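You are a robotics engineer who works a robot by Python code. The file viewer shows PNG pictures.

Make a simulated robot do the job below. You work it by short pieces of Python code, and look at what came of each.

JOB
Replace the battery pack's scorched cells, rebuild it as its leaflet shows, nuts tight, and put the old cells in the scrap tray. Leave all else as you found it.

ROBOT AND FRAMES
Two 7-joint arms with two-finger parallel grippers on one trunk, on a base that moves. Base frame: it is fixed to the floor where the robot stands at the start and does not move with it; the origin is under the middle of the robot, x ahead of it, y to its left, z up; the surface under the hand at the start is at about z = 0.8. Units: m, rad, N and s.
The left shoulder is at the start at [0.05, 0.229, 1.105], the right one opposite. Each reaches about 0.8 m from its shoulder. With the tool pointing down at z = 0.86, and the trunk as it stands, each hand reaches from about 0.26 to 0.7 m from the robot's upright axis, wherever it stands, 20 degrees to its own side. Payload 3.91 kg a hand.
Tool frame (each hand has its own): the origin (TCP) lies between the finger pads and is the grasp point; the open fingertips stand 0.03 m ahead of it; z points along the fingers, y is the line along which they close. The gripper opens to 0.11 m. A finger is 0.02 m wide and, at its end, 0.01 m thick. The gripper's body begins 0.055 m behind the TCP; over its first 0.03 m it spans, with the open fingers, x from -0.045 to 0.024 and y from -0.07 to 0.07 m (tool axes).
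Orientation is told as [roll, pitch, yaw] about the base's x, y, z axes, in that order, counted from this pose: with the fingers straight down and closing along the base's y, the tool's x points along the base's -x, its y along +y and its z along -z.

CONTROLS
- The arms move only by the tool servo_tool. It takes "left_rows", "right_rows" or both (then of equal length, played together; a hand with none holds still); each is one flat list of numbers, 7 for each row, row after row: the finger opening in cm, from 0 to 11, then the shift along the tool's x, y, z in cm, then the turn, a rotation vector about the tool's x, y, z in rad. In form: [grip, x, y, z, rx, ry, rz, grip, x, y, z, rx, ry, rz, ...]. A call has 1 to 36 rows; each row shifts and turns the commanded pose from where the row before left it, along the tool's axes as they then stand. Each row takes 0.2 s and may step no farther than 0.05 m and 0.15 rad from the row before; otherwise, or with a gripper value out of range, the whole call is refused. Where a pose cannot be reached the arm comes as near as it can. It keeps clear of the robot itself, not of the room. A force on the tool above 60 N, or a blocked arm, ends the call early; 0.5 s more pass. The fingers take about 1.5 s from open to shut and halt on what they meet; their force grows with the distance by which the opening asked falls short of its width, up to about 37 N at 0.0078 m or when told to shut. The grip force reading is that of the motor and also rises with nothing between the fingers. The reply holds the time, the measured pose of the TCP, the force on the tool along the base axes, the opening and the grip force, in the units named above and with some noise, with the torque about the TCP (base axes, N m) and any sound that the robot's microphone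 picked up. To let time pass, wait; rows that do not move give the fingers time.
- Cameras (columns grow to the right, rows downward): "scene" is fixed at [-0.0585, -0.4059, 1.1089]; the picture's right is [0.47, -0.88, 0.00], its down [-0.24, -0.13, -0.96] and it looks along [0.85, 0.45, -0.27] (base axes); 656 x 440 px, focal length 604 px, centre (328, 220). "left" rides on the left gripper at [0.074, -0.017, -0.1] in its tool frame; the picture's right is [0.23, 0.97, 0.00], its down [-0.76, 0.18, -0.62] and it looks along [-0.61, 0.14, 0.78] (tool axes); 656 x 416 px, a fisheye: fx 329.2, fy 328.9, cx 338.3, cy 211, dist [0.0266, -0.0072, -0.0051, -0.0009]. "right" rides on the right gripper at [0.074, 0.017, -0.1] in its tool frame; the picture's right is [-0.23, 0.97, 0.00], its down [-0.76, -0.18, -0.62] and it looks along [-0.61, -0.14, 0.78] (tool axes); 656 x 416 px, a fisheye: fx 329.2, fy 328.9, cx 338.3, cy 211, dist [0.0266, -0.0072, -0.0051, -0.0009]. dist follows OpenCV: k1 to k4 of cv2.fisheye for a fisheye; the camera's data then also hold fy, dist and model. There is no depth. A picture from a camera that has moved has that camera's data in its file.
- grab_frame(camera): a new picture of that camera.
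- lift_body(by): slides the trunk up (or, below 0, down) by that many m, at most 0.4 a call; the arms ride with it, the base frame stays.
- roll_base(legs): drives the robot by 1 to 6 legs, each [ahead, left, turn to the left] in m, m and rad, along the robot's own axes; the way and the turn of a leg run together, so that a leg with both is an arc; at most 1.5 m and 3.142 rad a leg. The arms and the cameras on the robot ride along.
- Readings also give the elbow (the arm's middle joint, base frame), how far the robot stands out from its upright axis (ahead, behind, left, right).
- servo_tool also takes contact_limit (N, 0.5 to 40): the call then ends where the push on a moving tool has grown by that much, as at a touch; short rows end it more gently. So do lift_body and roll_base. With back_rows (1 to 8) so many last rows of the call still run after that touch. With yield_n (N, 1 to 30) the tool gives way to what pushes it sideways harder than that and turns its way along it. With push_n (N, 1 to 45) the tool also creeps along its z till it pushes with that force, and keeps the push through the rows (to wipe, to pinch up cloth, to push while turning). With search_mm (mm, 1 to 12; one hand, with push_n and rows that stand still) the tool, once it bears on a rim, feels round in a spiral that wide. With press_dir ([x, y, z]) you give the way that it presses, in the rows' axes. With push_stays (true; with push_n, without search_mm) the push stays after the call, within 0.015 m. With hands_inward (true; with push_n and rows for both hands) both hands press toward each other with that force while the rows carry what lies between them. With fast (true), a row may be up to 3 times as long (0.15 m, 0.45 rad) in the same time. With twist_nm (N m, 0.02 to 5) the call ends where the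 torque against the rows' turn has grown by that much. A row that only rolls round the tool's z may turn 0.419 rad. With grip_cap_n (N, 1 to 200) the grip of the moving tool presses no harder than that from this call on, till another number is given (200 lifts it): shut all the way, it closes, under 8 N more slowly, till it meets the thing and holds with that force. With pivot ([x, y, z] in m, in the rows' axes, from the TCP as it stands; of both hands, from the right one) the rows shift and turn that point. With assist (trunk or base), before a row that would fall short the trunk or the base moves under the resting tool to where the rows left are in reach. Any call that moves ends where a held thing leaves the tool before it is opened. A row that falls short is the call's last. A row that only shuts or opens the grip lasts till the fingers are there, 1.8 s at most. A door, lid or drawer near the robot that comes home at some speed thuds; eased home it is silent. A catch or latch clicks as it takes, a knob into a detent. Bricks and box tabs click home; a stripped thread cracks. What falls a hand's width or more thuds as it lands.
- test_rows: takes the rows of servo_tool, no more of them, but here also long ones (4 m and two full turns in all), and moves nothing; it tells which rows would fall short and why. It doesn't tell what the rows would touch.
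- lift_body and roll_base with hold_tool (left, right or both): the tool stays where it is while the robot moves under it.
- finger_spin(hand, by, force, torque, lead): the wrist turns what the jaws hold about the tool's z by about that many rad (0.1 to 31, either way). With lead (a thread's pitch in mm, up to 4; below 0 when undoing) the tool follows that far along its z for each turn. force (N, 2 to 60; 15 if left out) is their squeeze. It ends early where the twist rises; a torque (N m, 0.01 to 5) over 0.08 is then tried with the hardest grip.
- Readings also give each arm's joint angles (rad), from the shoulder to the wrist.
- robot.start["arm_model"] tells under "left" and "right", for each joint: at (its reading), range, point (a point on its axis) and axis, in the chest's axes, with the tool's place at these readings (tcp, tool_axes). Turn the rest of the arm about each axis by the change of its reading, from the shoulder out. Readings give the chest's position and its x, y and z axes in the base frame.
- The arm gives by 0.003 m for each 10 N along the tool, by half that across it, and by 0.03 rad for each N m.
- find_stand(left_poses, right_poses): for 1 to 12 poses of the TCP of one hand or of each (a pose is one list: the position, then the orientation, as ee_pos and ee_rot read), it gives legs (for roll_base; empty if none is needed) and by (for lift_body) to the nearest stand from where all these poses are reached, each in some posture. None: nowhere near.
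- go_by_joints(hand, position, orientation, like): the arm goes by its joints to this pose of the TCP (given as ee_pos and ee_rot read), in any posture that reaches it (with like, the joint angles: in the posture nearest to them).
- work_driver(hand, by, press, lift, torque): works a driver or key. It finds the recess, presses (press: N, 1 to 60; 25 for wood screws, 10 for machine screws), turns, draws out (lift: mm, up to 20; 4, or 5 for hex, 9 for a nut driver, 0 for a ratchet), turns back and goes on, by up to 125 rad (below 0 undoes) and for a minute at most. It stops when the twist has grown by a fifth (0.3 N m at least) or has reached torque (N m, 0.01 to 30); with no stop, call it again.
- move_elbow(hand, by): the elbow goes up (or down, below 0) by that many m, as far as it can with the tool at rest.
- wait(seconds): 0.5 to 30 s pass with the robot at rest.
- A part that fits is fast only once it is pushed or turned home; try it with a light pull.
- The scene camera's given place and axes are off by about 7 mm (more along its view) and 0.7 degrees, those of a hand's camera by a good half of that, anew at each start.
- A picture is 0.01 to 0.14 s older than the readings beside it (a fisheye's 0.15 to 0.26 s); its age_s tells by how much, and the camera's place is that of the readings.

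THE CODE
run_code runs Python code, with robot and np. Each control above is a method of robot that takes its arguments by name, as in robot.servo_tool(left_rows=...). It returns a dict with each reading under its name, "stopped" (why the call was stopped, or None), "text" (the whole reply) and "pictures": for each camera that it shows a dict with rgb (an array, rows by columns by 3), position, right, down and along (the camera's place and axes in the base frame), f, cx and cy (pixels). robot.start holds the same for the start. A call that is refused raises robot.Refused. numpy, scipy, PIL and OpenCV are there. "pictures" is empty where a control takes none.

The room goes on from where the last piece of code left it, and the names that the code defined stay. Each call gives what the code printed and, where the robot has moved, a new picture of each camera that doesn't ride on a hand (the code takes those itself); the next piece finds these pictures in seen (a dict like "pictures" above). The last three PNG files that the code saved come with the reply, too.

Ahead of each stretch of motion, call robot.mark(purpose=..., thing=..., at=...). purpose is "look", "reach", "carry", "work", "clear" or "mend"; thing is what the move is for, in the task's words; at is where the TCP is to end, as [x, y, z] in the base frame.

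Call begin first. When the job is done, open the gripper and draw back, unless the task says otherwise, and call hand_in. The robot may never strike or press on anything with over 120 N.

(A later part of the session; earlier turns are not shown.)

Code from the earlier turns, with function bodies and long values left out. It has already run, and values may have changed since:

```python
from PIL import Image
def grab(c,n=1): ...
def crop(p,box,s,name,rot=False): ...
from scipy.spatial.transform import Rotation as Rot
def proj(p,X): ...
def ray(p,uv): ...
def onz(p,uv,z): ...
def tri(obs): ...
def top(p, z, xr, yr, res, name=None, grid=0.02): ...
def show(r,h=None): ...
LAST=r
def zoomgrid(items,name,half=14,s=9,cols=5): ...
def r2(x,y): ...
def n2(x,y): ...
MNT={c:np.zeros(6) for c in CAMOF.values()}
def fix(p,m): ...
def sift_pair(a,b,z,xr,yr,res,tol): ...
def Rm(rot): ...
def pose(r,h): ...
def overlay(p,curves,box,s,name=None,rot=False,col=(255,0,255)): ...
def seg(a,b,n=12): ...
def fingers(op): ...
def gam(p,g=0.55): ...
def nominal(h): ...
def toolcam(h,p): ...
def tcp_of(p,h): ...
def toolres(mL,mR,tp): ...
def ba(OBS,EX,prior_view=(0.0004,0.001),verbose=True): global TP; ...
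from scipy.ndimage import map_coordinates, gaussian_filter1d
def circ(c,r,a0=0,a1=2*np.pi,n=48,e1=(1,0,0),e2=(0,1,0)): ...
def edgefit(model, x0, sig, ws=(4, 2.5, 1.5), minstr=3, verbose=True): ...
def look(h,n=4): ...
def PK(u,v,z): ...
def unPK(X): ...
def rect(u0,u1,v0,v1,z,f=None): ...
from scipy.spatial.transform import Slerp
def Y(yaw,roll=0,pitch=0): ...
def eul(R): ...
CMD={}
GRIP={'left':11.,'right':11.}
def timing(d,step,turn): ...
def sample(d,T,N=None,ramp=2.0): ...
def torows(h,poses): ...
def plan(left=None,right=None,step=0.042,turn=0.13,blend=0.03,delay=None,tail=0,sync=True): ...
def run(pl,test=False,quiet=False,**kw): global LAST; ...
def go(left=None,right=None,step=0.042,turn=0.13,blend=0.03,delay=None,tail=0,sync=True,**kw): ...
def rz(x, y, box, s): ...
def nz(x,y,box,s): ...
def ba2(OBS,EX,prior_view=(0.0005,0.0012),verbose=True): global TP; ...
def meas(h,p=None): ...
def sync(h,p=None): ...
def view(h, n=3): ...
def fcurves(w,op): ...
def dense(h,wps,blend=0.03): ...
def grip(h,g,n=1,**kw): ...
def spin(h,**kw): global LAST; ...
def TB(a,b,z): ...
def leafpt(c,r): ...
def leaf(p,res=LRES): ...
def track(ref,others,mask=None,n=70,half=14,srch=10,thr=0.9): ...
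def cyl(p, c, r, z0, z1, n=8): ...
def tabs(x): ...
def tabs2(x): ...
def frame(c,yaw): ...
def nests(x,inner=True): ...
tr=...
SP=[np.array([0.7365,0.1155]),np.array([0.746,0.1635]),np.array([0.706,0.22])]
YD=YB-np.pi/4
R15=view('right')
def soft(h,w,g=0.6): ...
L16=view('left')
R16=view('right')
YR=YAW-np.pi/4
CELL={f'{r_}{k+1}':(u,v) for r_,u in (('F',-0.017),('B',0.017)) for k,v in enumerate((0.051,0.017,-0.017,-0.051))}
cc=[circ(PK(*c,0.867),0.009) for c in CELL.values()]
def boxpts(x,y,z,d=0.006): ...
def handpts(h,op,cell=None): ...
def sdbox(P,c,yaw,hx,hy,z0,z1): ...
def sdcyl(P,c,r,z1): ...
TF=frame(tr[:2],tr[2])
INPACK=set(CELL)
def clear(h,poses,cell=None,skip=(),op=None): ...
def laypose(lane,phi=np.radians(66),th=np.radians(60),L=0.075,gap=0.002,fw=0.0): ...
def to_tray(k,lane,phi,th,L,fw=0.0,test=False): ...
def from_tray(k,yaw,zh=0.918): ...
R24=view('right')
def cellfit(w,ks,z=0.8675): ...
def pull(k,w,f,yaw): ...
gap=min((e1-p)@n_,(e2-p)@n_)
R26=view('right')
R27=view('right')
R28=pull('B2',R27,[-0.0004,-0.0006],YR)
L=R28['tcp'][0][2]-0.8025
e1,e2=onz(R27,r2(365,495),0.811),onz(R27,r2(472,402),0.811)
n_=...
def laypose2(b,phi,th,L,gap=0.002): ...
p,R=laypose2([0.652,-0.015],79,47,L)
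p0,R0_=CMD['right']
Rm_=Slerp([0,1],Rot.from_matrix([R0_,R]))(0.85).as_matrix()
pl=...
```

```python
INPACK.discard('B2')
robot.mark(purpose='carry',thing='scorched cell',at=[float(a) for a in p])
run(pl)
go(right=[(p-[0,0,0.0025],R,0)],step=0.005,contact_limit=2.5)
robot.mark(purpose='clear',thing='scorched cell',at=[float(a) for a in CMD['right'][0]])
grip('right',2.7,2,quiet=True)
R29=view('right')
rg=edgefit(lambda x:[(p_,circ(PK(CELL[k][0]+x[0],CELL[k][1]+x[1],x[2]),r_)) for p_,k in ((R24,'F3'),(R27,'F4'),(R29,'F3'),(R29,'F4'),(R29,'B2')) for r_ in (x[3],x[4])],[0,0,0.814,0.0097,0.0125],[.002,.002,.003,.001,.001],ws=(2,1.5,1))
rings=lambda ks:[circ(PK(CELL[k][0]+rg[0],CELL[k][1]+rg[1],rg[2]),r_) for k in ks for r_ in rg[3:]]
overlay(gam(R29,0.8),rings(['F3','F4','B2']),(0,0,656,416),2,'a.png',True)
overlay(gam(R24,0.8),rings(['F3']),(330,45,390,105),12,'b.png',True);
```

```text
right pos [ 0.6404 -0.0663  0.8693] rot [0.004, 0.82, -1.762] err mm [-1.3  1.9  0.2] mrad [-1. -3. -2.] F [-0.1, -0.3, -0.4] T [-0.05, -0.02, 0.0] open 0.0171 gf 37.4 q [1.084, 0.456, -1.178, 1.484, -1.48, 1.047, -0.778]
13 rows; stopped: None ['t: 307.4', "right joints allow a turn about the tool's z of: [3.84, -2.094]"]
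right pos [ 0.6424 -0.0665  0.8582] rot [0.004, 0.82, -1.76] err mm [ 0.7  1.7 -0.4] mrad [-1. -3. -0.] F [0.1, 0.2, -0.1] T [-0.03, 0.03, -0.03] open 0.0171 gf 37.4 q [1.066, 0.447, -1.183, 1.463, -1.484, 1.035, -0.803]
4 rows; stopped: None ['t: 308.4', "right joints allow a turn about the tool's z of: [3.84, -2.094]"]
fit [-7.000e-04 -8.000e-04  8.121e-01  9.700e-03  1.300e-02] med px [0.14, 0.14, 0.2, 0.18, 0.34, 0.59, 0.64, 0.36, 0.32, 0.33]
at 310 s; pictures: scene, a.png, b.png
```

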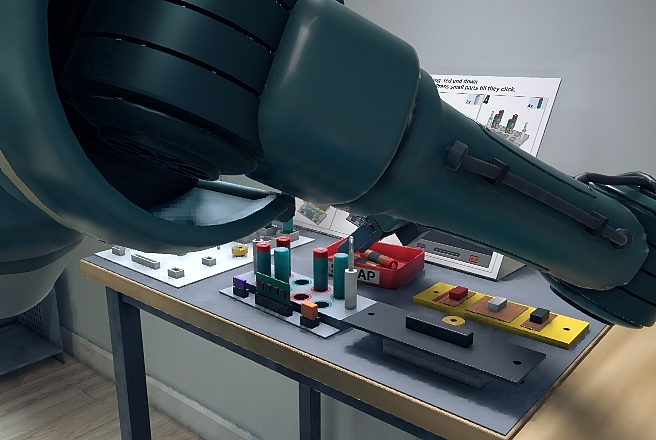

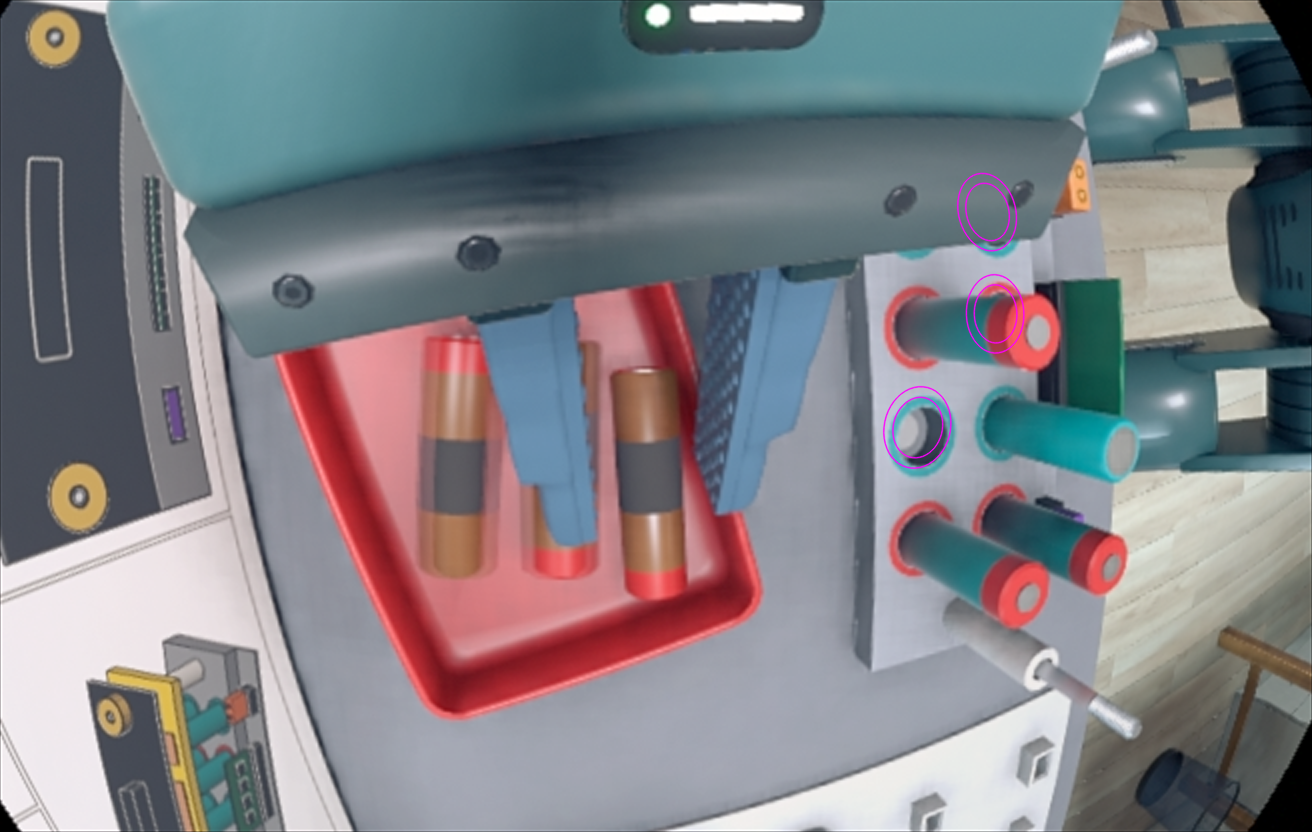

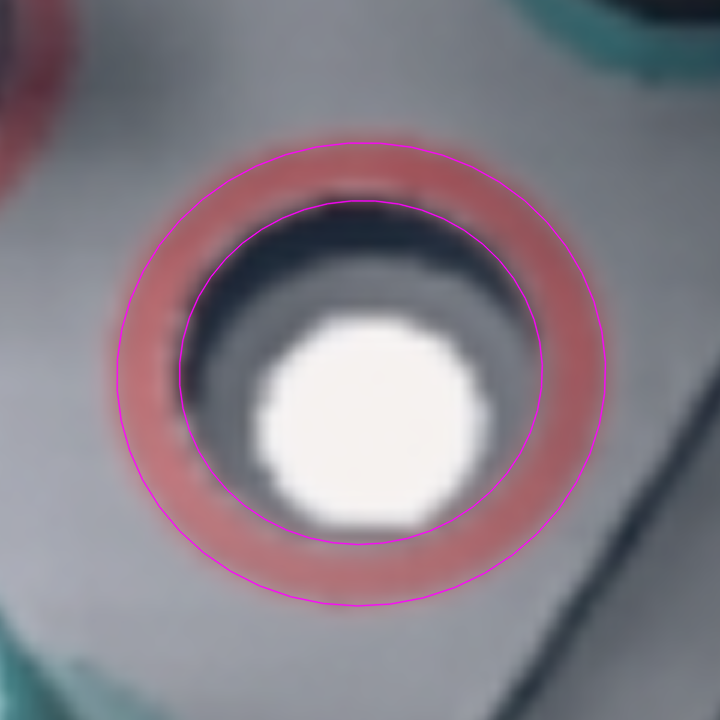

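```python
HD=-0.2; EL=np.array([-np.sin(HD),np.cos(HD),0]); EU=np.array([np.cos(HD),np.sin(HD),0])
H=np.array([0.575,-0.045,1.02])
RH_R=Rot.from_rotvec(EU*np.pi/2).as_matrix()@Y(HD-np.pi/4)
RH_L=Rot.from_rotvec(-EU*np.pi/2).as_matrix()@Y(HD+3*np.pi/4)
print(RH_R.round(2),RH_L.round(2))
WAIT=H-0.215*EL
pr,Rr=CMD['right']; pl0=CMD['left'][0]; print(pl0)
hov=PK(*CELL['F3'],0.917)
sl=Slerp([0,1],Rot.from_matrix([Rr,RH_R]))
pl=plan(right=[(pr+[-0.004,-0.025,0.06],sl(0.1).as_matrix(),3.0),(WAIT,RH_R,3.0)],
        left=[(pl0+[0,0,0.095],None,0),(PK(-0.017,-0.017,0.985),Y(YD)),(hov,Y(YD))],delay={'left':2},blend=0.025,tail=2)
clear('right',pl['right']); clear('left',pl['left'],cell=0.0745)
from scipy.spatial import cKDTree
def between(pl,cl=None,cr=None):
    n=len(next(iter(pl.values()))); ds=[]
    for i in range(n):
        P=[]
        for h,c in (('left',cl),('right',cr)):
            p,R,g=pl[h][i] if h in pl else (*CMD[h],GRIP[h]); P.append(handpts(h,max(g/100,.018),c)@R.T+p)
        ds.append(cKDTree(P[0]).query(P[1])[0].min())
    print('between mm',np.round(np.array(ds)*1e3))
between(pl,0.0745)
run(pl,test=True)
# the hand-over itself, as a test only
keep=dict(CMD)
t1=plan(right=[(WAIT,RH_R),(H-0.0425*EL,RH_R)],left=[(pl0+[0,0,0.095],None,0),(H+0.0425*EL,RH_L)]); run(t1,test=True)
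```

```text
[[-0.69  0.69  0.2 ]
 [ 0.14 -0.14  0.98]
 [ 0.71  0.71 -0.  ]] [[ 0.69 -0.69 -0.2 ]
 [-0.14  0.14 -0.98]
 [ 0.71  0.71 -0.  ]]
[0.73883145 0.11358407 0.87692723]
right clear mm {'table': 38, 'leaflet': 66, 'tray': 9, 'cells': 30, 'studs': 39, 'board': 105, 'holder': 54, 'cover': 51}
left clear mm {'table': 2, 'leaflet': 42, 'tray': 78, 'cells': 16, 'studs': 43, 'board': 15, 'holder': 131, 'cover': 89}
between mm [116. 128. 135. 153. 178. 169. 155. 143. 120. 100.  82.  70.  82.  87.
  87.  87.]
every row is in reach
every row is in reach
at 310 s; pictures: scene
```

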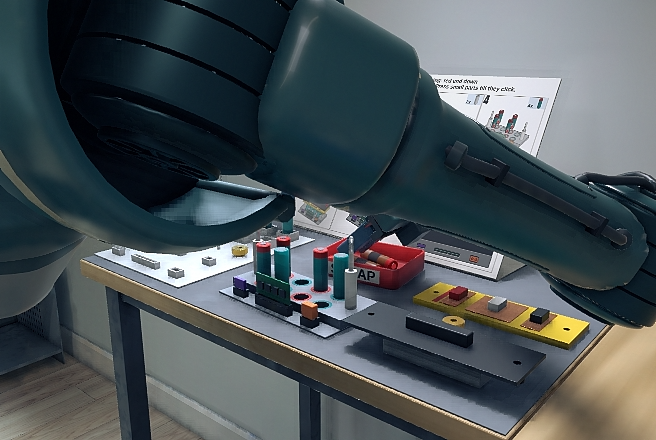

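```python
WAIT=H-0.195*EL
pl=plan(right=[(pr+[-0.004,-0.025,0.06],sl(0.1).as_matrix(),3.0),(WAIT,RH_R,3.0)],
        left=[(pl0+[0,0,0.095],None,0),(PK(-0.017,-0.017,0.985),Y(YD)),(hov,Y(YD))],delay={'left':2},blend=0.025,tail=2)
between(pl,0.0745)
robot.mark(purpose='carry',thing='new cell',at=[float(a) for a in PK(*CELL['F3'],0.878)])
run(pl); print(LAST['right_elbow'],LAST['left_elbow'])
L18=view('left'); R30=view('right'); print(unPK(L18['tcp'][0]),eul(L18['tcp'][1]))
def heldfit(h,w,x0=None,top=True):
    # the held cell in the tool's frame: top centre (x,y,z) and lean (ax,ay)
    q=fix(toolcam(h,w),MNT[h])
    def cur(x):
        c=np.array(x[:3]); a=np.array([x[3],x[4],1.]); a/=np.linalg.norm(a); e1=np.cross([0,1,0],a); e1/=np.linalg.norm(e1); e2=np.cross(a,e1)
        d=q['position']-c; an=np.arctan2(d@e2,d@e1); D=np.hypot(d@e1,d@e2); b=np.arccos(0.009/D)
        out=[circ(c,0.0088,np.pi-1.0,np.pi+1.0,14,e1,e2),circ(c,0.0088,-0.9,0.9,14,e1,e2),circ(c+0.065*a,0.009,an-1.1,an+1.1,20,e1,e2)]
        for s in (1,-1):
            o=0.009*(np.cos(an+s*b)*e1+np.sin(an+s*b)*e2); out.append(seg(c+o+0.04*a,c+o+0.062*a,12))
        return out,c+0.065*a
    x=edgefit(lambda x:[(q,c) for c in cur(x)[0]],x0 if x0 is not None else [0,0,0.0095,0,0],[.002,.0005,.001,.02,.006],ws=(4,2.5,1.5))
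    print('bottom in tool',cur(x)[1].round(4)); return x,cur(x)[1],q,cur(x)[0]
hx,hb,q,cu=heldfit('left',L18)
a=overlay(gam(q,0.8),cu,(280,60,400,220),6,None,True); b=overlay(gam(L18,0.8),rings(['F3','F4','B2']),(280,60,400,220),6,None,True); Image.fromarray(np.hstack([a,b])[:,60:-60]).save('a.png')
overlay(gam(L18,0.8),rings(['F3','F4','B2']),(0,0,656,416),2,'b.png',True)
overlay(gam(R30,0.8),rings(['F3','F4','B2']),(0,0,656,416),2,'c.png');
```

```text
between mm [116. 128. 135. 151. 175. 164. 148. 135. 111.  89.  70.  52.  63.  67.
  67.  67.]
left pos [ 0.515  -0.0455  0.9169] rot [0.003, -0.003, 2.096] err mm [-1.7 -0.3 -0.1] mrad [1. 4. 0.] F [-0.4, -0.2, -0.4] T [-0.03, -0.02, 0.0] open 0.0166 gf 36.7 q [1.536, 0.335, -1.525, 1.88, -1.588, 1.614, 0.698]
right pos [ 0.5369 -0.2355  1.0202] rot [1.574, 0.786, -0.196] err mm [0.6 0.6 0.2] mrad [2. 0. 2.] F [0.6, 0.0, -0.5] T [-0.05, -0.01, -0.02] open 0.0299 gf 0.0 q [0.517, 0.888, -0.396, 1.782, -0.686, 1.157, -2.016]
16 rows; stopped: None ['t: 312.9', "left joints allow a turn about the tool's z of: [3.665, -2.269]", "right joints allow a turn about the tool's z of: [5.585, -1.222]"]
[0.215, -0.474, 0.9378] [0.5477, 0.2534, 1.0965]
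[-0.0175688  -0.01916463  0.91678602] [ 0.00275055 -0.00304761  2.09650809]
fit [-0.0006 -0.0004  0.0095 -0.0269  0.003 ] med px [0.21, 0.25, 0.14, 0.29, 0.3]
bottom in tool [-0.0024 -0.0002  0.0745]
at 313 s; pictures: scene, a.png, b.png, c.png
```

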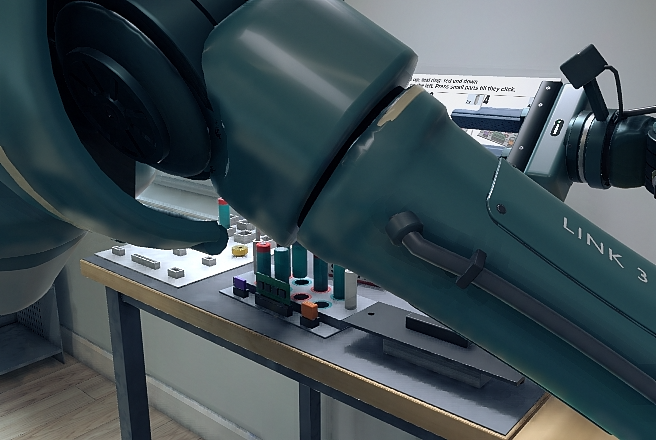

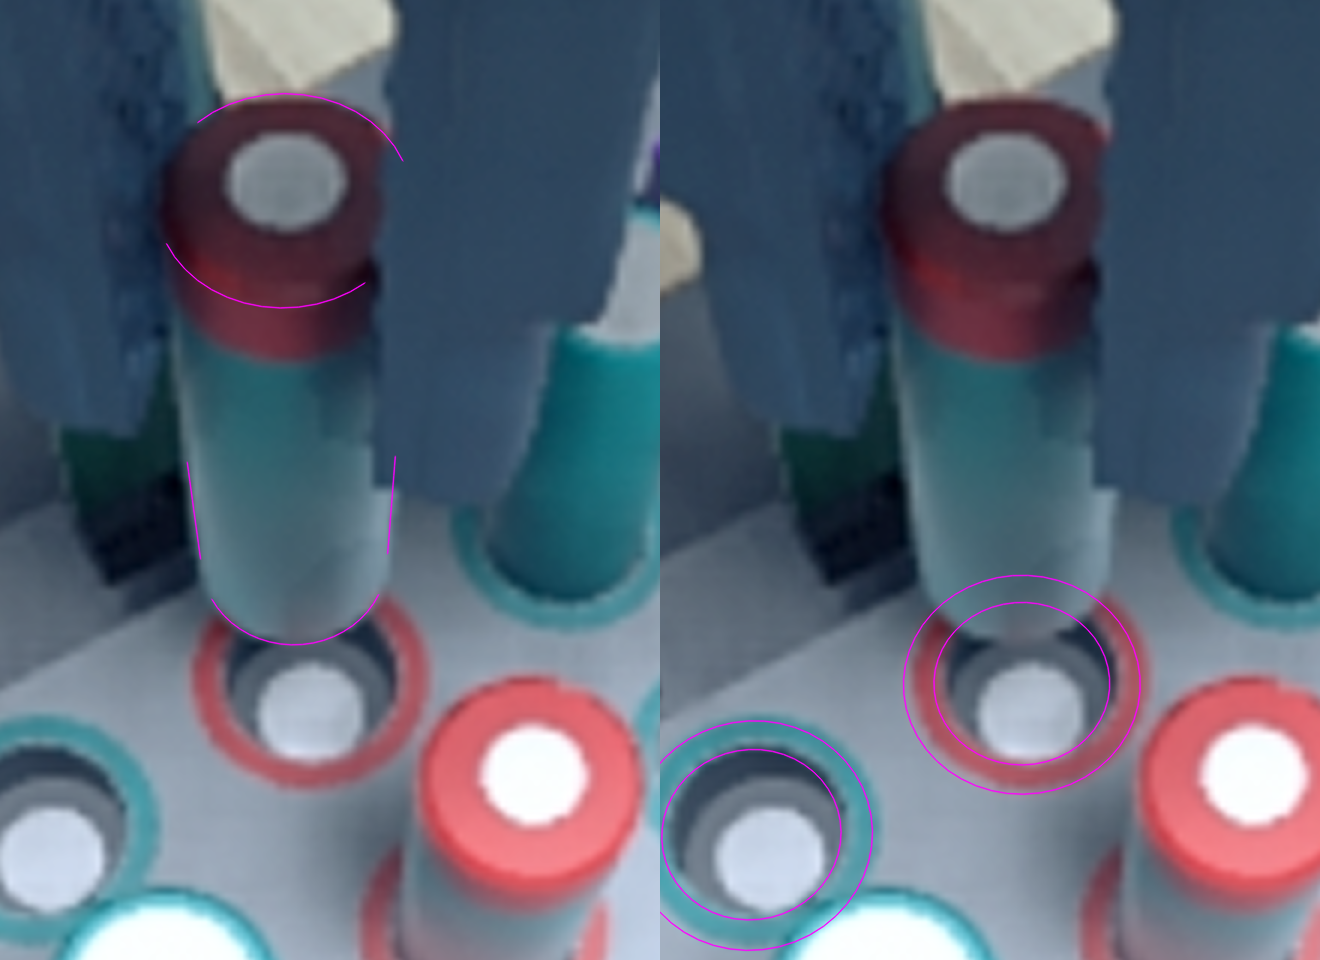

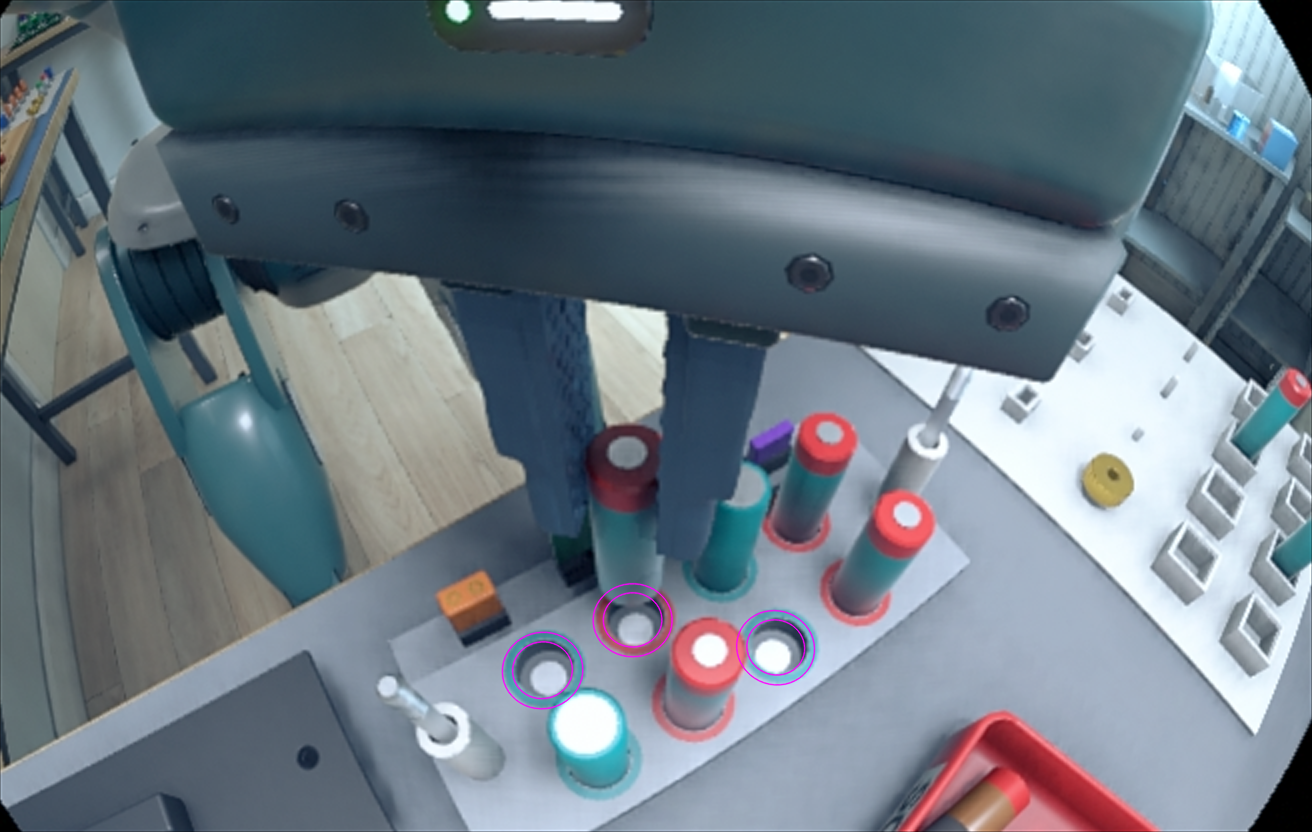

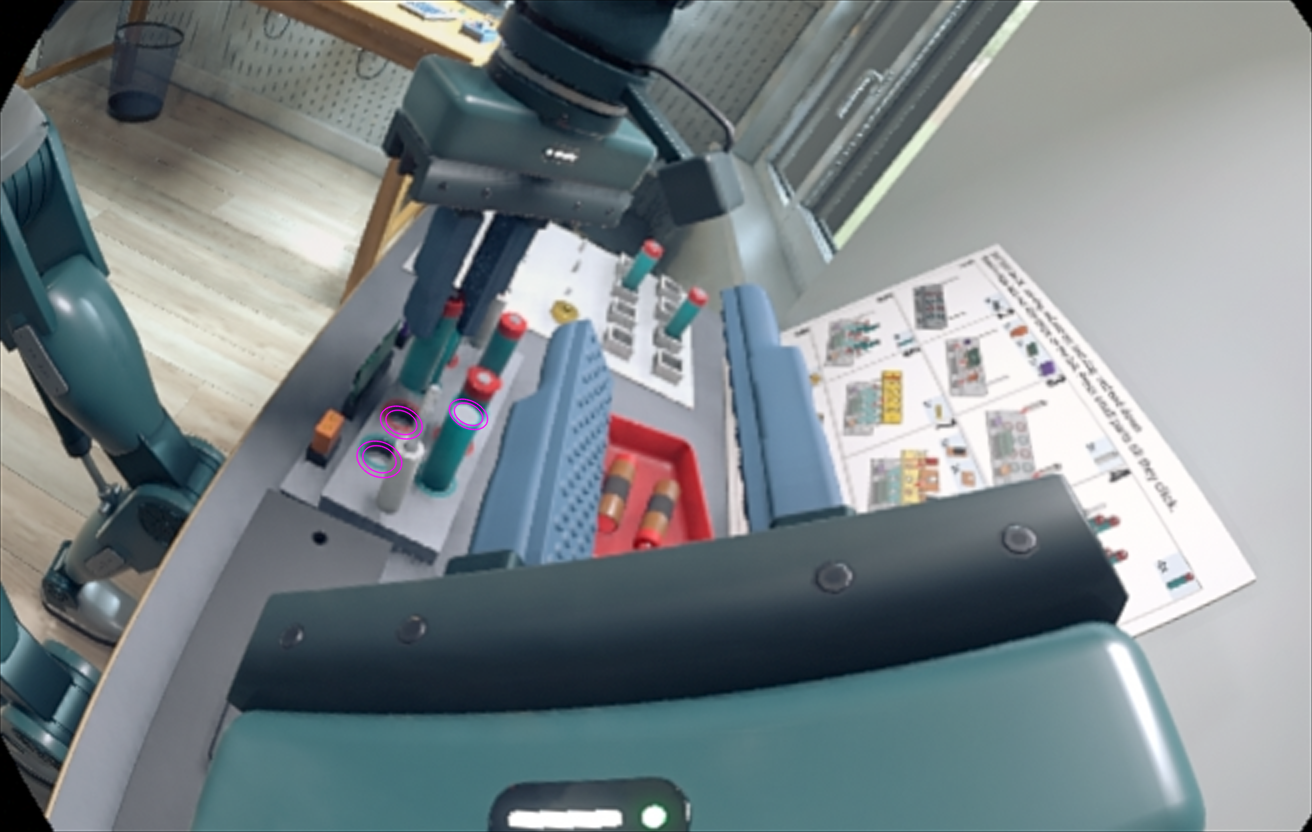

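```python
def ringfit(w,k,a0=0,a1=2*np.pi,z=0.8128,x0=(0,0),rs=(0.010,0.0133)):
    x=edgefit(lambda x:[(w,circ(PK(CELL[k][0]+x[0],CELL[k][1]+x[1],z),r_,a0,a1)) for r_ in rs],x0,[.002]*2,ws=(3,2,1.2)); return PK(CELL[k][0]+x[0],CELL[k][1]+x[1],z)
zr=edgefit(lambda x:[(p_,circ(PK(CELL[k][0]+x[0],CELL[k][1]+x[1],x[2]),r_)) for p_,k in ((R24,'F3'),(R27,'F4'),(L18,'F4'),(L18,'B2'),(R29,'B2'),(R30,'F3')) for r_ in (x[3],x[4])],[0,0,0.813,0.010,0.0133],[.002,.002,.003,.001,.001],ws=(3,2,1.2))
ca=np.arctan2(*(L18['position'][:2]-PK(*CELL['F3'],0)[:2])[::-1])
hole=ringfit(L18,'F3',ca-2.0,ca+2.0,z=zr[2])
t,R=L18['tcp']; bot=t+R@hb; print('hole',hole.round(4),'bottom',bot.round(4),'hole-bottom in tool',(R.T@(hole-bot)*1e3).round(1))
S10=fix(grab('scene',8),MNT['scene'])
sh=edgefit(lambda x:[(S10,circ(hole+R[:,0]*x[0]+[0,0,x[1]],r_)) for r_ in (0.010,0.0133)],[0,0],[.003,.003],ws=(2,1.5,1))
sc=edgefit(lambda x:[(S10,c) for c in cyl(S10,bot+R[:,0]*x[0],x[1],bot[2]+0.002,bot[2]+0.02,12)],[0,0.009],[.003,.0005],ws=(2.5,1.5,1))
print('scene says hole-bottom along tool x',round(((R.T@(hole-bot))[0]+sh[0]-sc[0])*1e3,1))
overlay(gam(S10,0.8),[circ(hole+R[:,0]*sh[0]+[0,0,sh[1]],r_) for r_ in (0.010,0.0133)]+cyl(S10,bot+R[:,0]*sc[0],sc[1],bot[2],bot[2]+0.02),(270,240,335,312),13,'a.png');
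```

```text
fit [-6.000e-04 -1.000e-04  8.131e-01  9.500e-03  1.290e-02] med px [0.57, 0.38, 0.38, 0.2, 0.21, 0.2, 0.31, 0.41, 0.61, 0.78, 0.39, 0.39]
fit [-0.0009  0.0005] med px [0.4, 0.21]
hole [ 0.516  -0.0445  0.8131] bottom [ 0.5143 -0.0449  0.8423] hole-bottom in tool [ 0.6 -1.7 29.1]
fit [-0.0007  0.0019] med px [0.41, 0.46]
fit [-0.0005  0.0088] med px [0.06, 0.01]
scene says hole-bottom along tool x 0.4
at 313 s; pictures: a.png
```

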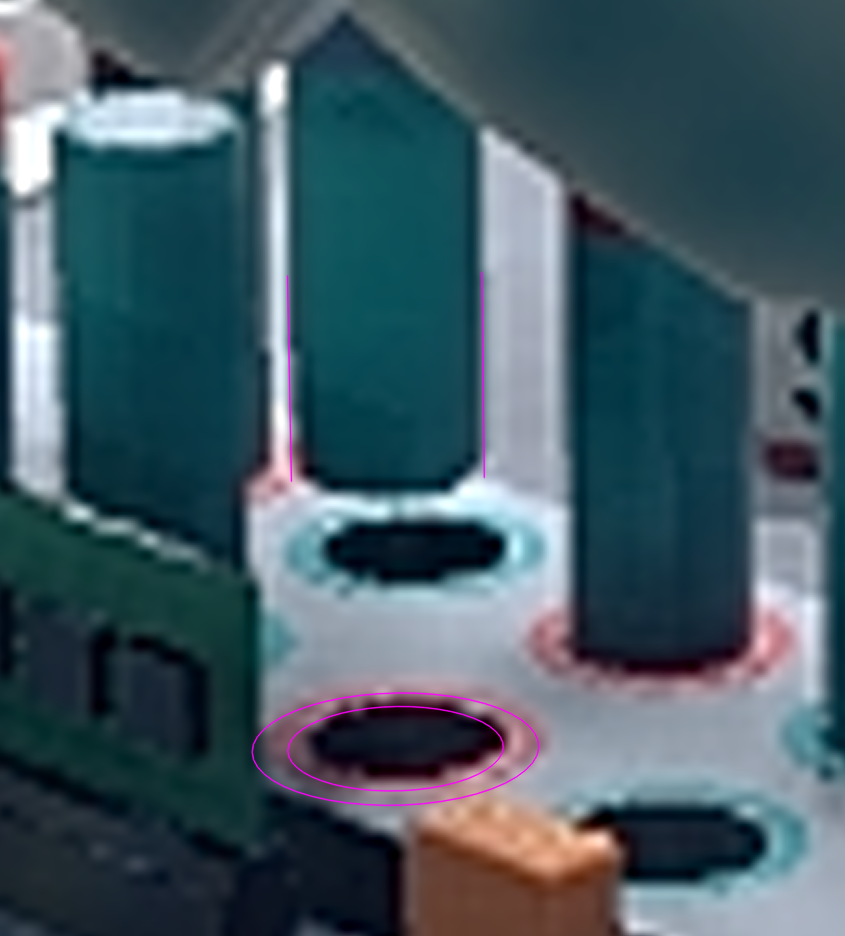

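```python
ZB=0.8131
def upright(R,hx,g=0.8):
    a=R@np.array([hx[3],hx[4],1.]); a/=np.linalg.norm(a); rv=np.cross(a,[0,0,-1.]); return Rot.from_rotvec(g*rv).as_matrix()@R
soft('left',L18,0.6)
Rt=upright(L18['tcp'][1],hx,0.7); tg=np.r_[hole[:2],ZB+0.005]-Rt@hb
go(left=[(tg,Rt)],step=0.01,tail=1)
L19=view('left'); t,R=L19['tcp']
hole2=ringfit(L19,'F3',ca-1.5,ca+1.5,z=ZB,rs=(0.0098,0.0131)); bot=t+R@hb; print('hole',hole2.round(4),'bottom',bot.round(4),'hole-bottom in tool',(R.T@(hole2-bot)*1e3).round(1))
S10=fix(grab('scene',6),MNT['scene'])
a=overlay(gam(L19,0.8),[circ(hole2,r_) for r_ in (0.0098,0.0131)],(300,80,380,160),8,None,True); b=overlay(gam(S10,0.8),[],(275,265,325,315),12.8); Image.fromarray(np.hstack([a,b])).save('a.png')
```

```text
left pos [ 0.5191 -0.0422  0.8928] rot [-0.004, 0.02, 2.097] err mm [2.9 3.3 0.2] mrad [-0. -3.  1.] F [-0.2, 0.5, -0.8] T [-0.01, 0.01, 0.02] open 0.0166 gf 37.1 q [1.496, 0.356, -1.56, 1.901, -1.658, 1.566, 0.698]
6 rows; stopped: None ['t: 314.2', "left joints allow a turn about the tool's z of: [3.665, -2.269]"]
fit [-0.0002 -0.0014] med px [0.27, 0.61]
hole [ 0.5162 -0.0465  0.8131] bottom [ 0.5183 -0.0421  0.8183] hole-bottom in tool [2.6 4.1 5.2]
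at 314 s; pictures: scene, a.png
```

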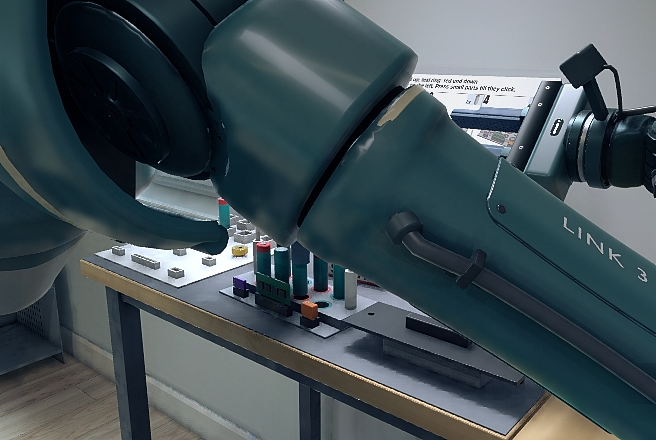

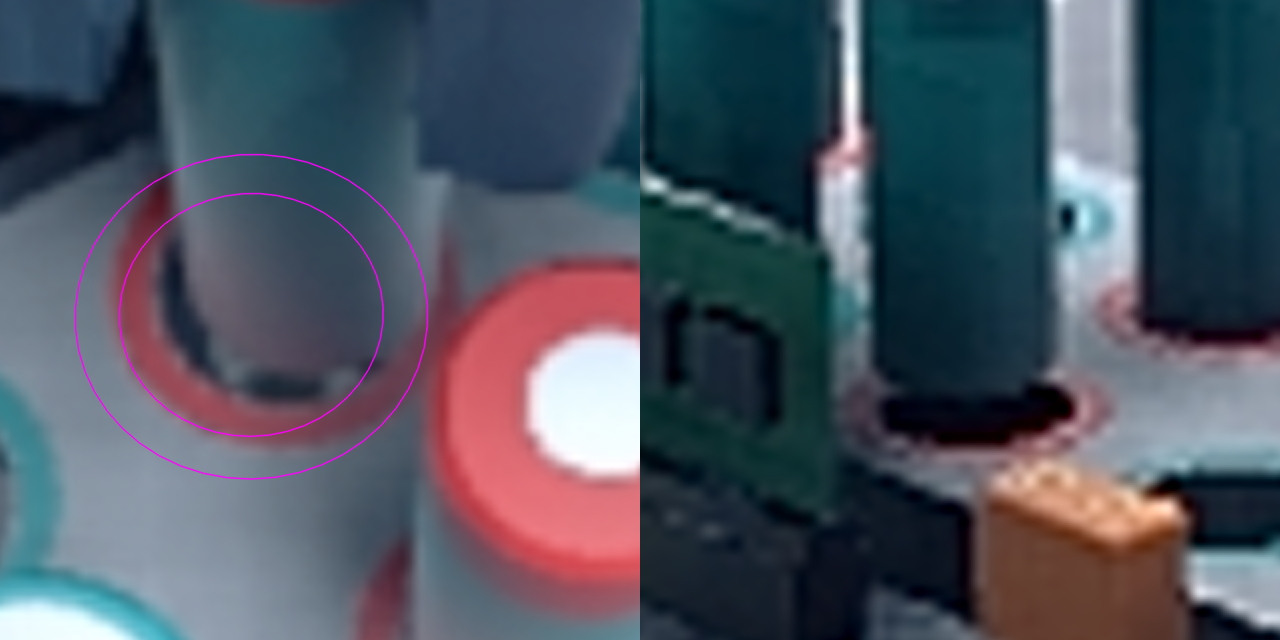

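```python
def ringfit(w,k,half=1.7,z=None):
    z=z or ZB; c0=PK(*CELL[k],z); ca=np.arctan2(*(w['position'][:2]-c0[:2])[::-1]); im=w['f32']
    red=k[1] in '13'
    sc=(im[...,0]-(im[...,1]+im[...,2])/2) if red else ((im[...,1]+im[...,2])/2-im[...,0])
    sc=(sc/(im.mean(2)+20)).astype(np.float32)
    def val(c,r):
        uv=proj(w,circ(c,r,ca-half,ca+half,40)); return map_coordinates(sc,[uv[:,1],uv[:,0]],order=1).mean()
    G=np.arange(-.005,.0051,.0004); best=max(((val(c,.0114)-0.5*val(c,.0142)-0.5*val(c,.0088),tuple(c)) for c in (c0+[a,b,0] for a in G for b in G)))
    x=edgefit(lambda x:[(w,circ([x[0],x[1],z],r_,ca-half,ca+half)) for r_ in (x[2],x[3])],[best[1][0],best[1][1],0.0098,0.013],[.001,.001,.0002,.0002],ws=(1.6,1.2))
    return np.array([x[0],x[1],z])
hole2=ringfit(L19,'F3'); print('hole',hole2.round(4),'bottom',bot.round(4),'hole-bottom in tool',(R.T@(hole2-bot)*1e3).round(1))
print(tcp_of(L19,'left')[0],pose(LAST,'left')[0],CMD['left'][0])
overlay(gam(L19,0.8),[circ(hole2,r_) for r_ in (0.0098,0.0131)]+[circ(bot,0.009)],(300,80,380,160),8,'a.png',True);
```

```text
fit [ 0.5166 -0.0429  0.0097  0.013 ] med px [0.19, 0.15]
hole [ 0.5166 -0.0429  0.8131] bottom [ 0.5183 -0.0421  0.8183] hole-bottom in tool [-0.3  1.9  5.2]
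[ 0.52003449 -0.04236287  0.89587178] [ 0.5191 -0.0422  0.8928] [ 0.51624362 -0.0455077   0.89263613]
at 314 s; pictures: a.png
```

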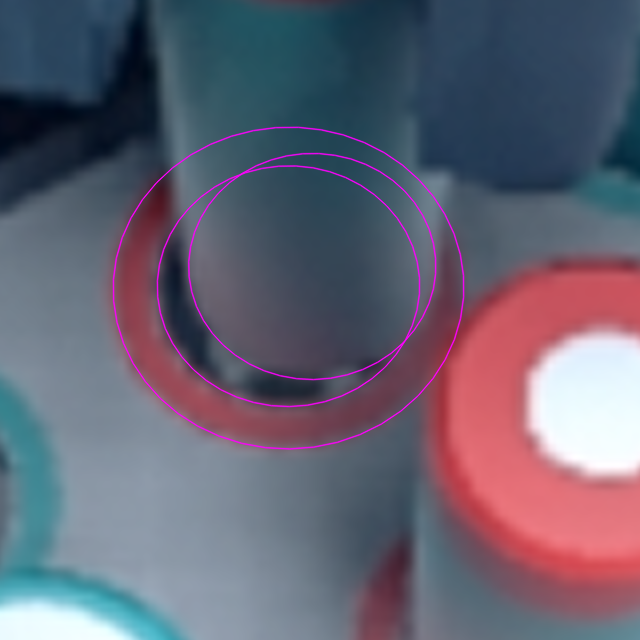

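```python
CMD['left']=L19['tcp']; t,R=L19['tcp']
d=R@np.array([0.0005,0.0019,0]); d[2]=0
p1=t+d+[0,0,-0.002]; p2=t+d; p2[2]=0.8755
r=go(left=[(p1,R),(p2,R)],step=0.004,blend=0.0005,contact_limit=4)
L20=view('left'); print(L20['tcp'][0]+L20['tcp'][1]@hb)
S10=fix(grab('scene',6),MNT['scene'])
a=overlay(gam(L20,0.8),[],(280,80,400,200),5.4,None,True); b=overlay(gam(S10,0.8),[],(273,261,327,315),12); Image.fromarray(np.hstack([a,b])).save('a.png')
```

```text
left pos [ 0.5173 -0.0448  0.8786] rot [-0.003, 0.021, 2.098] err mm [ 0.4 -0.3  3.1] mrad [-2.  1.  1.] F [0.4, -0.3, 0.5] T [0.0, -0.02, -0.01] open 0.0166 gf 36.9 q [1.471, 0.349, -1.581, 1.894, -1.689, 1.545, 0.7]
7 rows; stopped: stopped in row 7 (left hand): the force on the tool changed by as much as was asked; the commanded pose now lies on the row's line, as far along as the tool got ['t: 316.1', "left joints allow a turn about the tool's z of: [3.665, -2.269]", "stopped in row 7 (left hand): the force on the tool changed by as much as was asked; the commanded pose now lies on the row's line, as far along as the tool got"]
[ 0.51646017 -0.04432402  0.80378473]
at 316 s; pictures: scene, a.png
```

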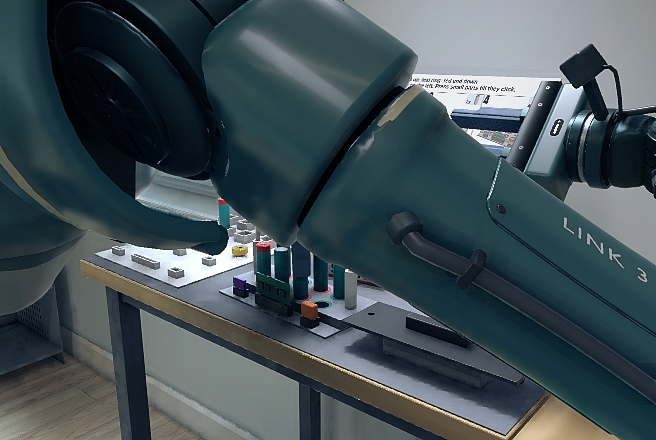

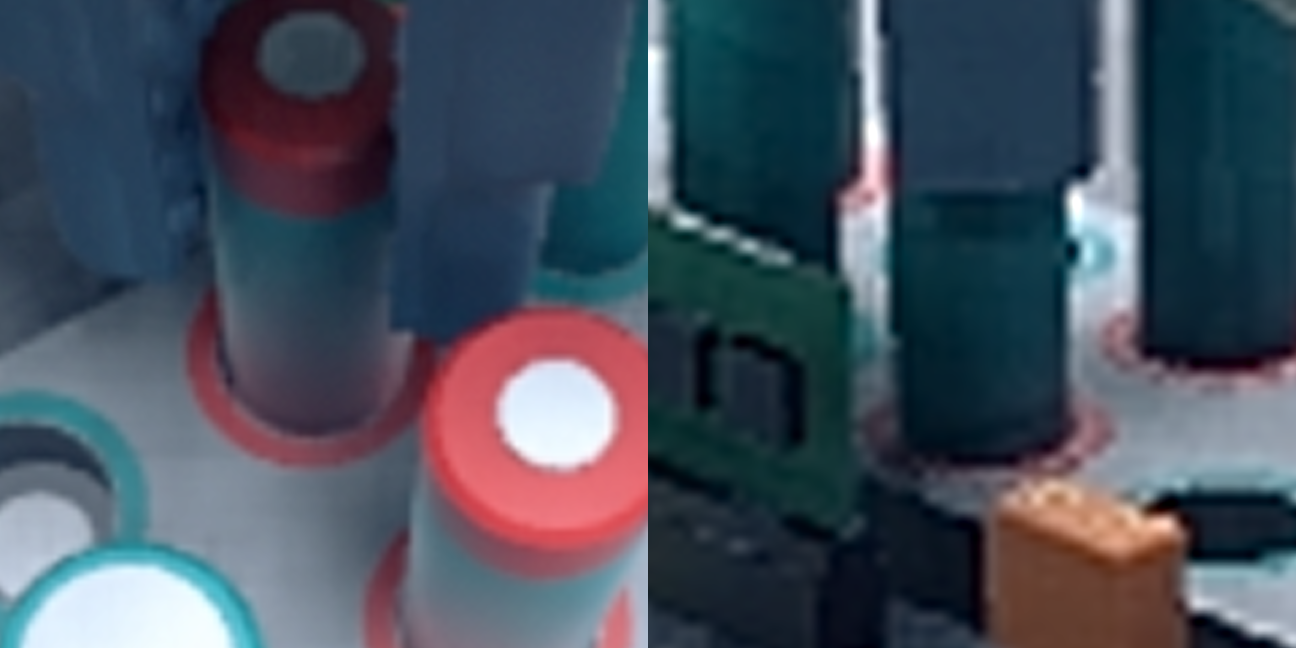

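```python
INPACK.add('F3'); CMD['left']=L20['tcp']
robot.mark(purpose='clear',thing='new cell',at=[float(a) for a in CMD['left'][0]+[0,0,0.07]])
grip('left',2.9,1,quiet=True)
L21=view('left')
x=edgefit(lambda x:[(p_,c) for p_ in (L16,R15,R16,L18) for c in cyl(p_,x,0.009,0.822,0.856)],[0.748,0.1625],[.003,.003],ws=(3,2,1.2)); SP[1]=x[:2]
p0=CMD['left'][0]
pl=plan(left=[(p0+[0,0,0.075],Y(YD),2.9),(np.r_[SP[1]-[0.01,0.008],0.96],Y(YD)),(np.r_[SP[1],0.92],Y(YD))],blend=0.025,tail=2)
clear('left',pl['left'],skip=['F3']); between(pl); run(pl,test=True)
robot.mark(purpose='reach',thing='new cell',at=[float(SP[1][0]),float(SP[1][1]),0.877])
run(pl)
L22=view('left'); R31=view('right'); S11=fix(grab('scene',6),MNT['scene'])
x=edgefit(lambda x:[(L22,circ([x[0],x[1],0.8675],0.0088,YD-1.3,YD+1.3,20))]+[(L22,c) for c in cyl(L22,x,0.009,0.82,0.86)],SP[1],[.003,.003],ws=(3,2,1.2)); print(L22['tcp'][0])
overlay(L22,[circ(np.r_[x,0.8675],0.009)]+cyl(L22,x,0.009,0.82,0.86),(0,0,656,416),2,'a.png',True)
a=overlay(gam(S11,0.8),cc,(245,230,365,320),5.5); b=overlay(gam(R31,0.8),[],(170,130,290,220),5.5); Image.fromarray(np.hstack([a,b])).save('b.png')
```

```text
fit [0.7474 0.162 ] med px [0.59, 0.2, 0.68, 0.18, 0.22, 1.02, 0.58, 0.22]
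left clear mm {'table': 58, 'leaflet': 67, 'tray': 85, 'cells': 5, 'studs': 36, 'board': 16, 'holder': 132, 'cover': 74}
between mm [ 69.  68.  79. 113. 149. 187. 222. 253. 288. 323. 335. 338. 338. 338.]
every row is in reach
left pos [0.7472 0.1619 0.9181] rot [0.001, 0.001, 2.098] err mm [-0.2 -0.1 -1.9] mrad [-1.  0.  2.] F [0.8, 0.1, 0.5] T [0.02, 0.01, -0.04] open 0.0287 gf 0.1 q [1.52, 0.689, -1.471, 1.276, -1.627, 1.623, -0.265]
14 rows; stopped: None ['t: 319.6', "left joints allow a turn about the tool's z of: [2.618, -3.142]"]
fit [0.7485 0.1629] med px [0.17, 0.21, 0.2]
[0.74746608 0.16157841 0.91810217]
at 320 s; pictures: scene, a.png, b.png
```

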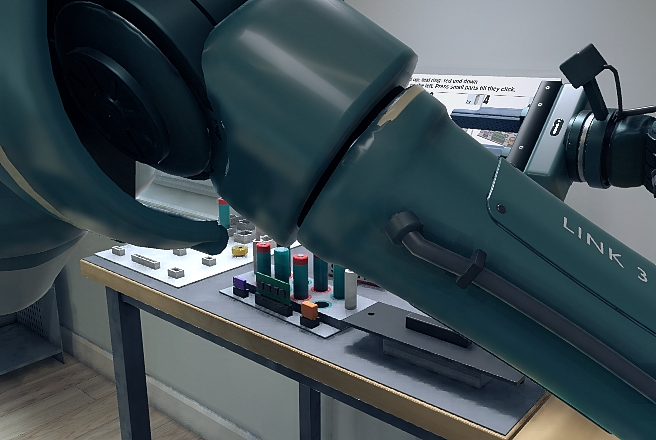

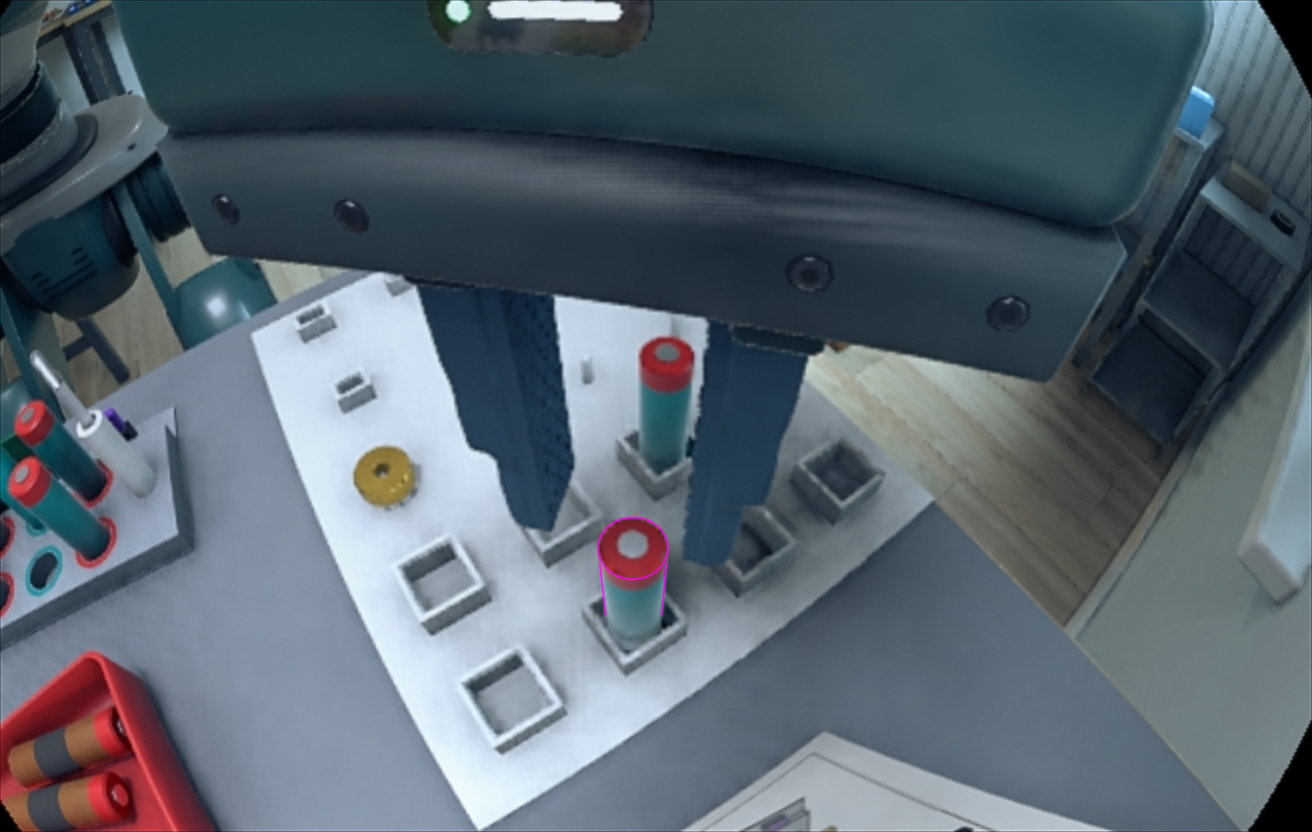

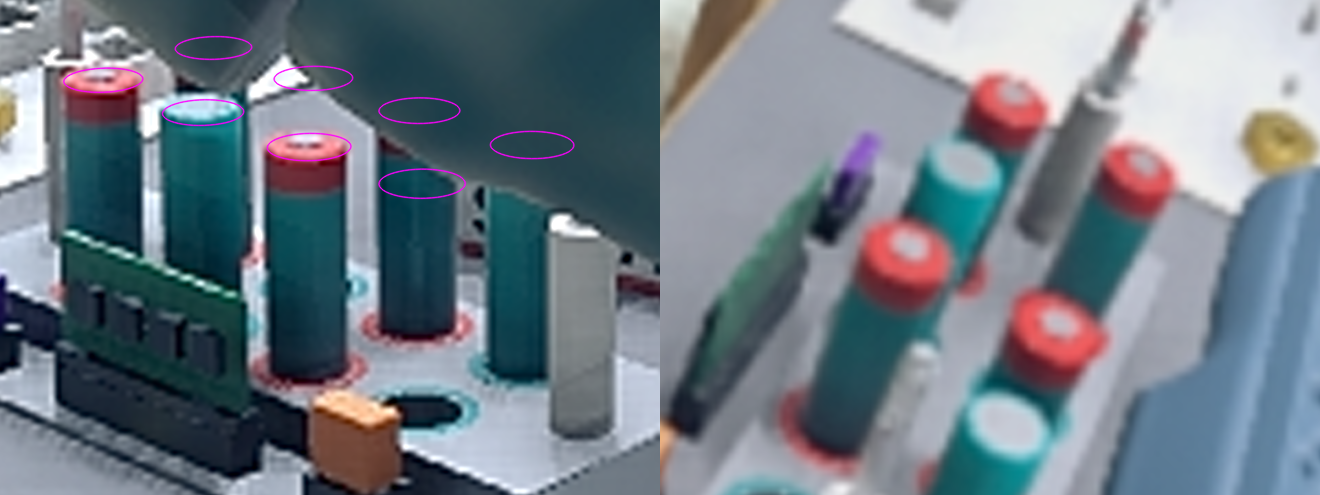

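```python
def pick_spare(xy,w):
    soft('left',w,0.4)
    tg=np.r_[xy,0.8775]
    go(left=[(tg,Y(YD))],step=0.016)
    grip('left',0,1)
    w=view('left'); print(w['tcp'][0]); soft('left',w,0.4); return w
SP[1]=x[:2]-[0.0005,0.0005]
L23=pick_spare(SP[1],L22)
def plan_handover(rw):
    p0,R0_=CMD['left']; sl=Slerp([0,1],Rot.from_matrix([R0_,RH_L]))
    pl=plan(left=[(p0+[0,0,0.05],None,0),(np.array([0.64,0.075,1.0]),sl(0.7).as_matrix()),(H+0.0425*EL,RH_L)],right=rw,blend=0.025,tail=2)
    clear('left',pl['left'],cell=0.075); clear('right',pl['right']); between(pl,0.075); run(pl,test=True); return pl
pl=plan_handover([(H-0.075*EL,RH_R,3.0)])
```

```text
left pos [0.7462 0.1641 0.8768] rot [-0.001, 0.001, 2.098] err mm [-1.8  1.7 -0.7] mrad [-0. -1.  2.] F [-0.6, -0.2, 0.1] T [-0.04, 0.0, 0.0] open 0.0287 gf 0.0 q [1.452, 0.689, -1.491, 1.269, -1.658, 1.548, -0.269]
5 rows; stopped: None ['t: 321.1', "left joints allow a turn about the tool's z of: [2.618, -3.316]"]
left pos [0.7463 0.1642 0.8767] rot [-0.001, 0.001, 2.098] err mm [-1.7  1.8 -0.8] mrad [-0. -1.  2.] F [0.2, 0.3, -0.2] T [0.02, -0.01, 0.0] open 0.017 gf 37.6 q [1.452, 0.689, -1.491, 1.269, -1.66, 1.548, -0.269]
1 rows; stopped: None ['t: 321.8', "left joints allow a turn about the tool's z of: [2.618, -3.316]"]
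[0.74609868 0.16243869 0.87751912]
left clear mm {'table': 13, 'leaflet': 51, 'tray': 104, 'cells': 85, 'studs': 63, 'board': 150, 'holder': 204, 'cover': 188}
right clear mm {'table': 137, 'leaflet': 197, 'tray': 147, 'cells': 102, 'studs': 68, 'board': 159, 'holder': 132, 'cover': 96}
between mm [336. 327. 317. 308. 294. 282. 271. 242. 210. 179. 150. 114.  78.  45.
  21.  14.  14.  14.]
every row is in reach
at 322 s; pictures: scene
```

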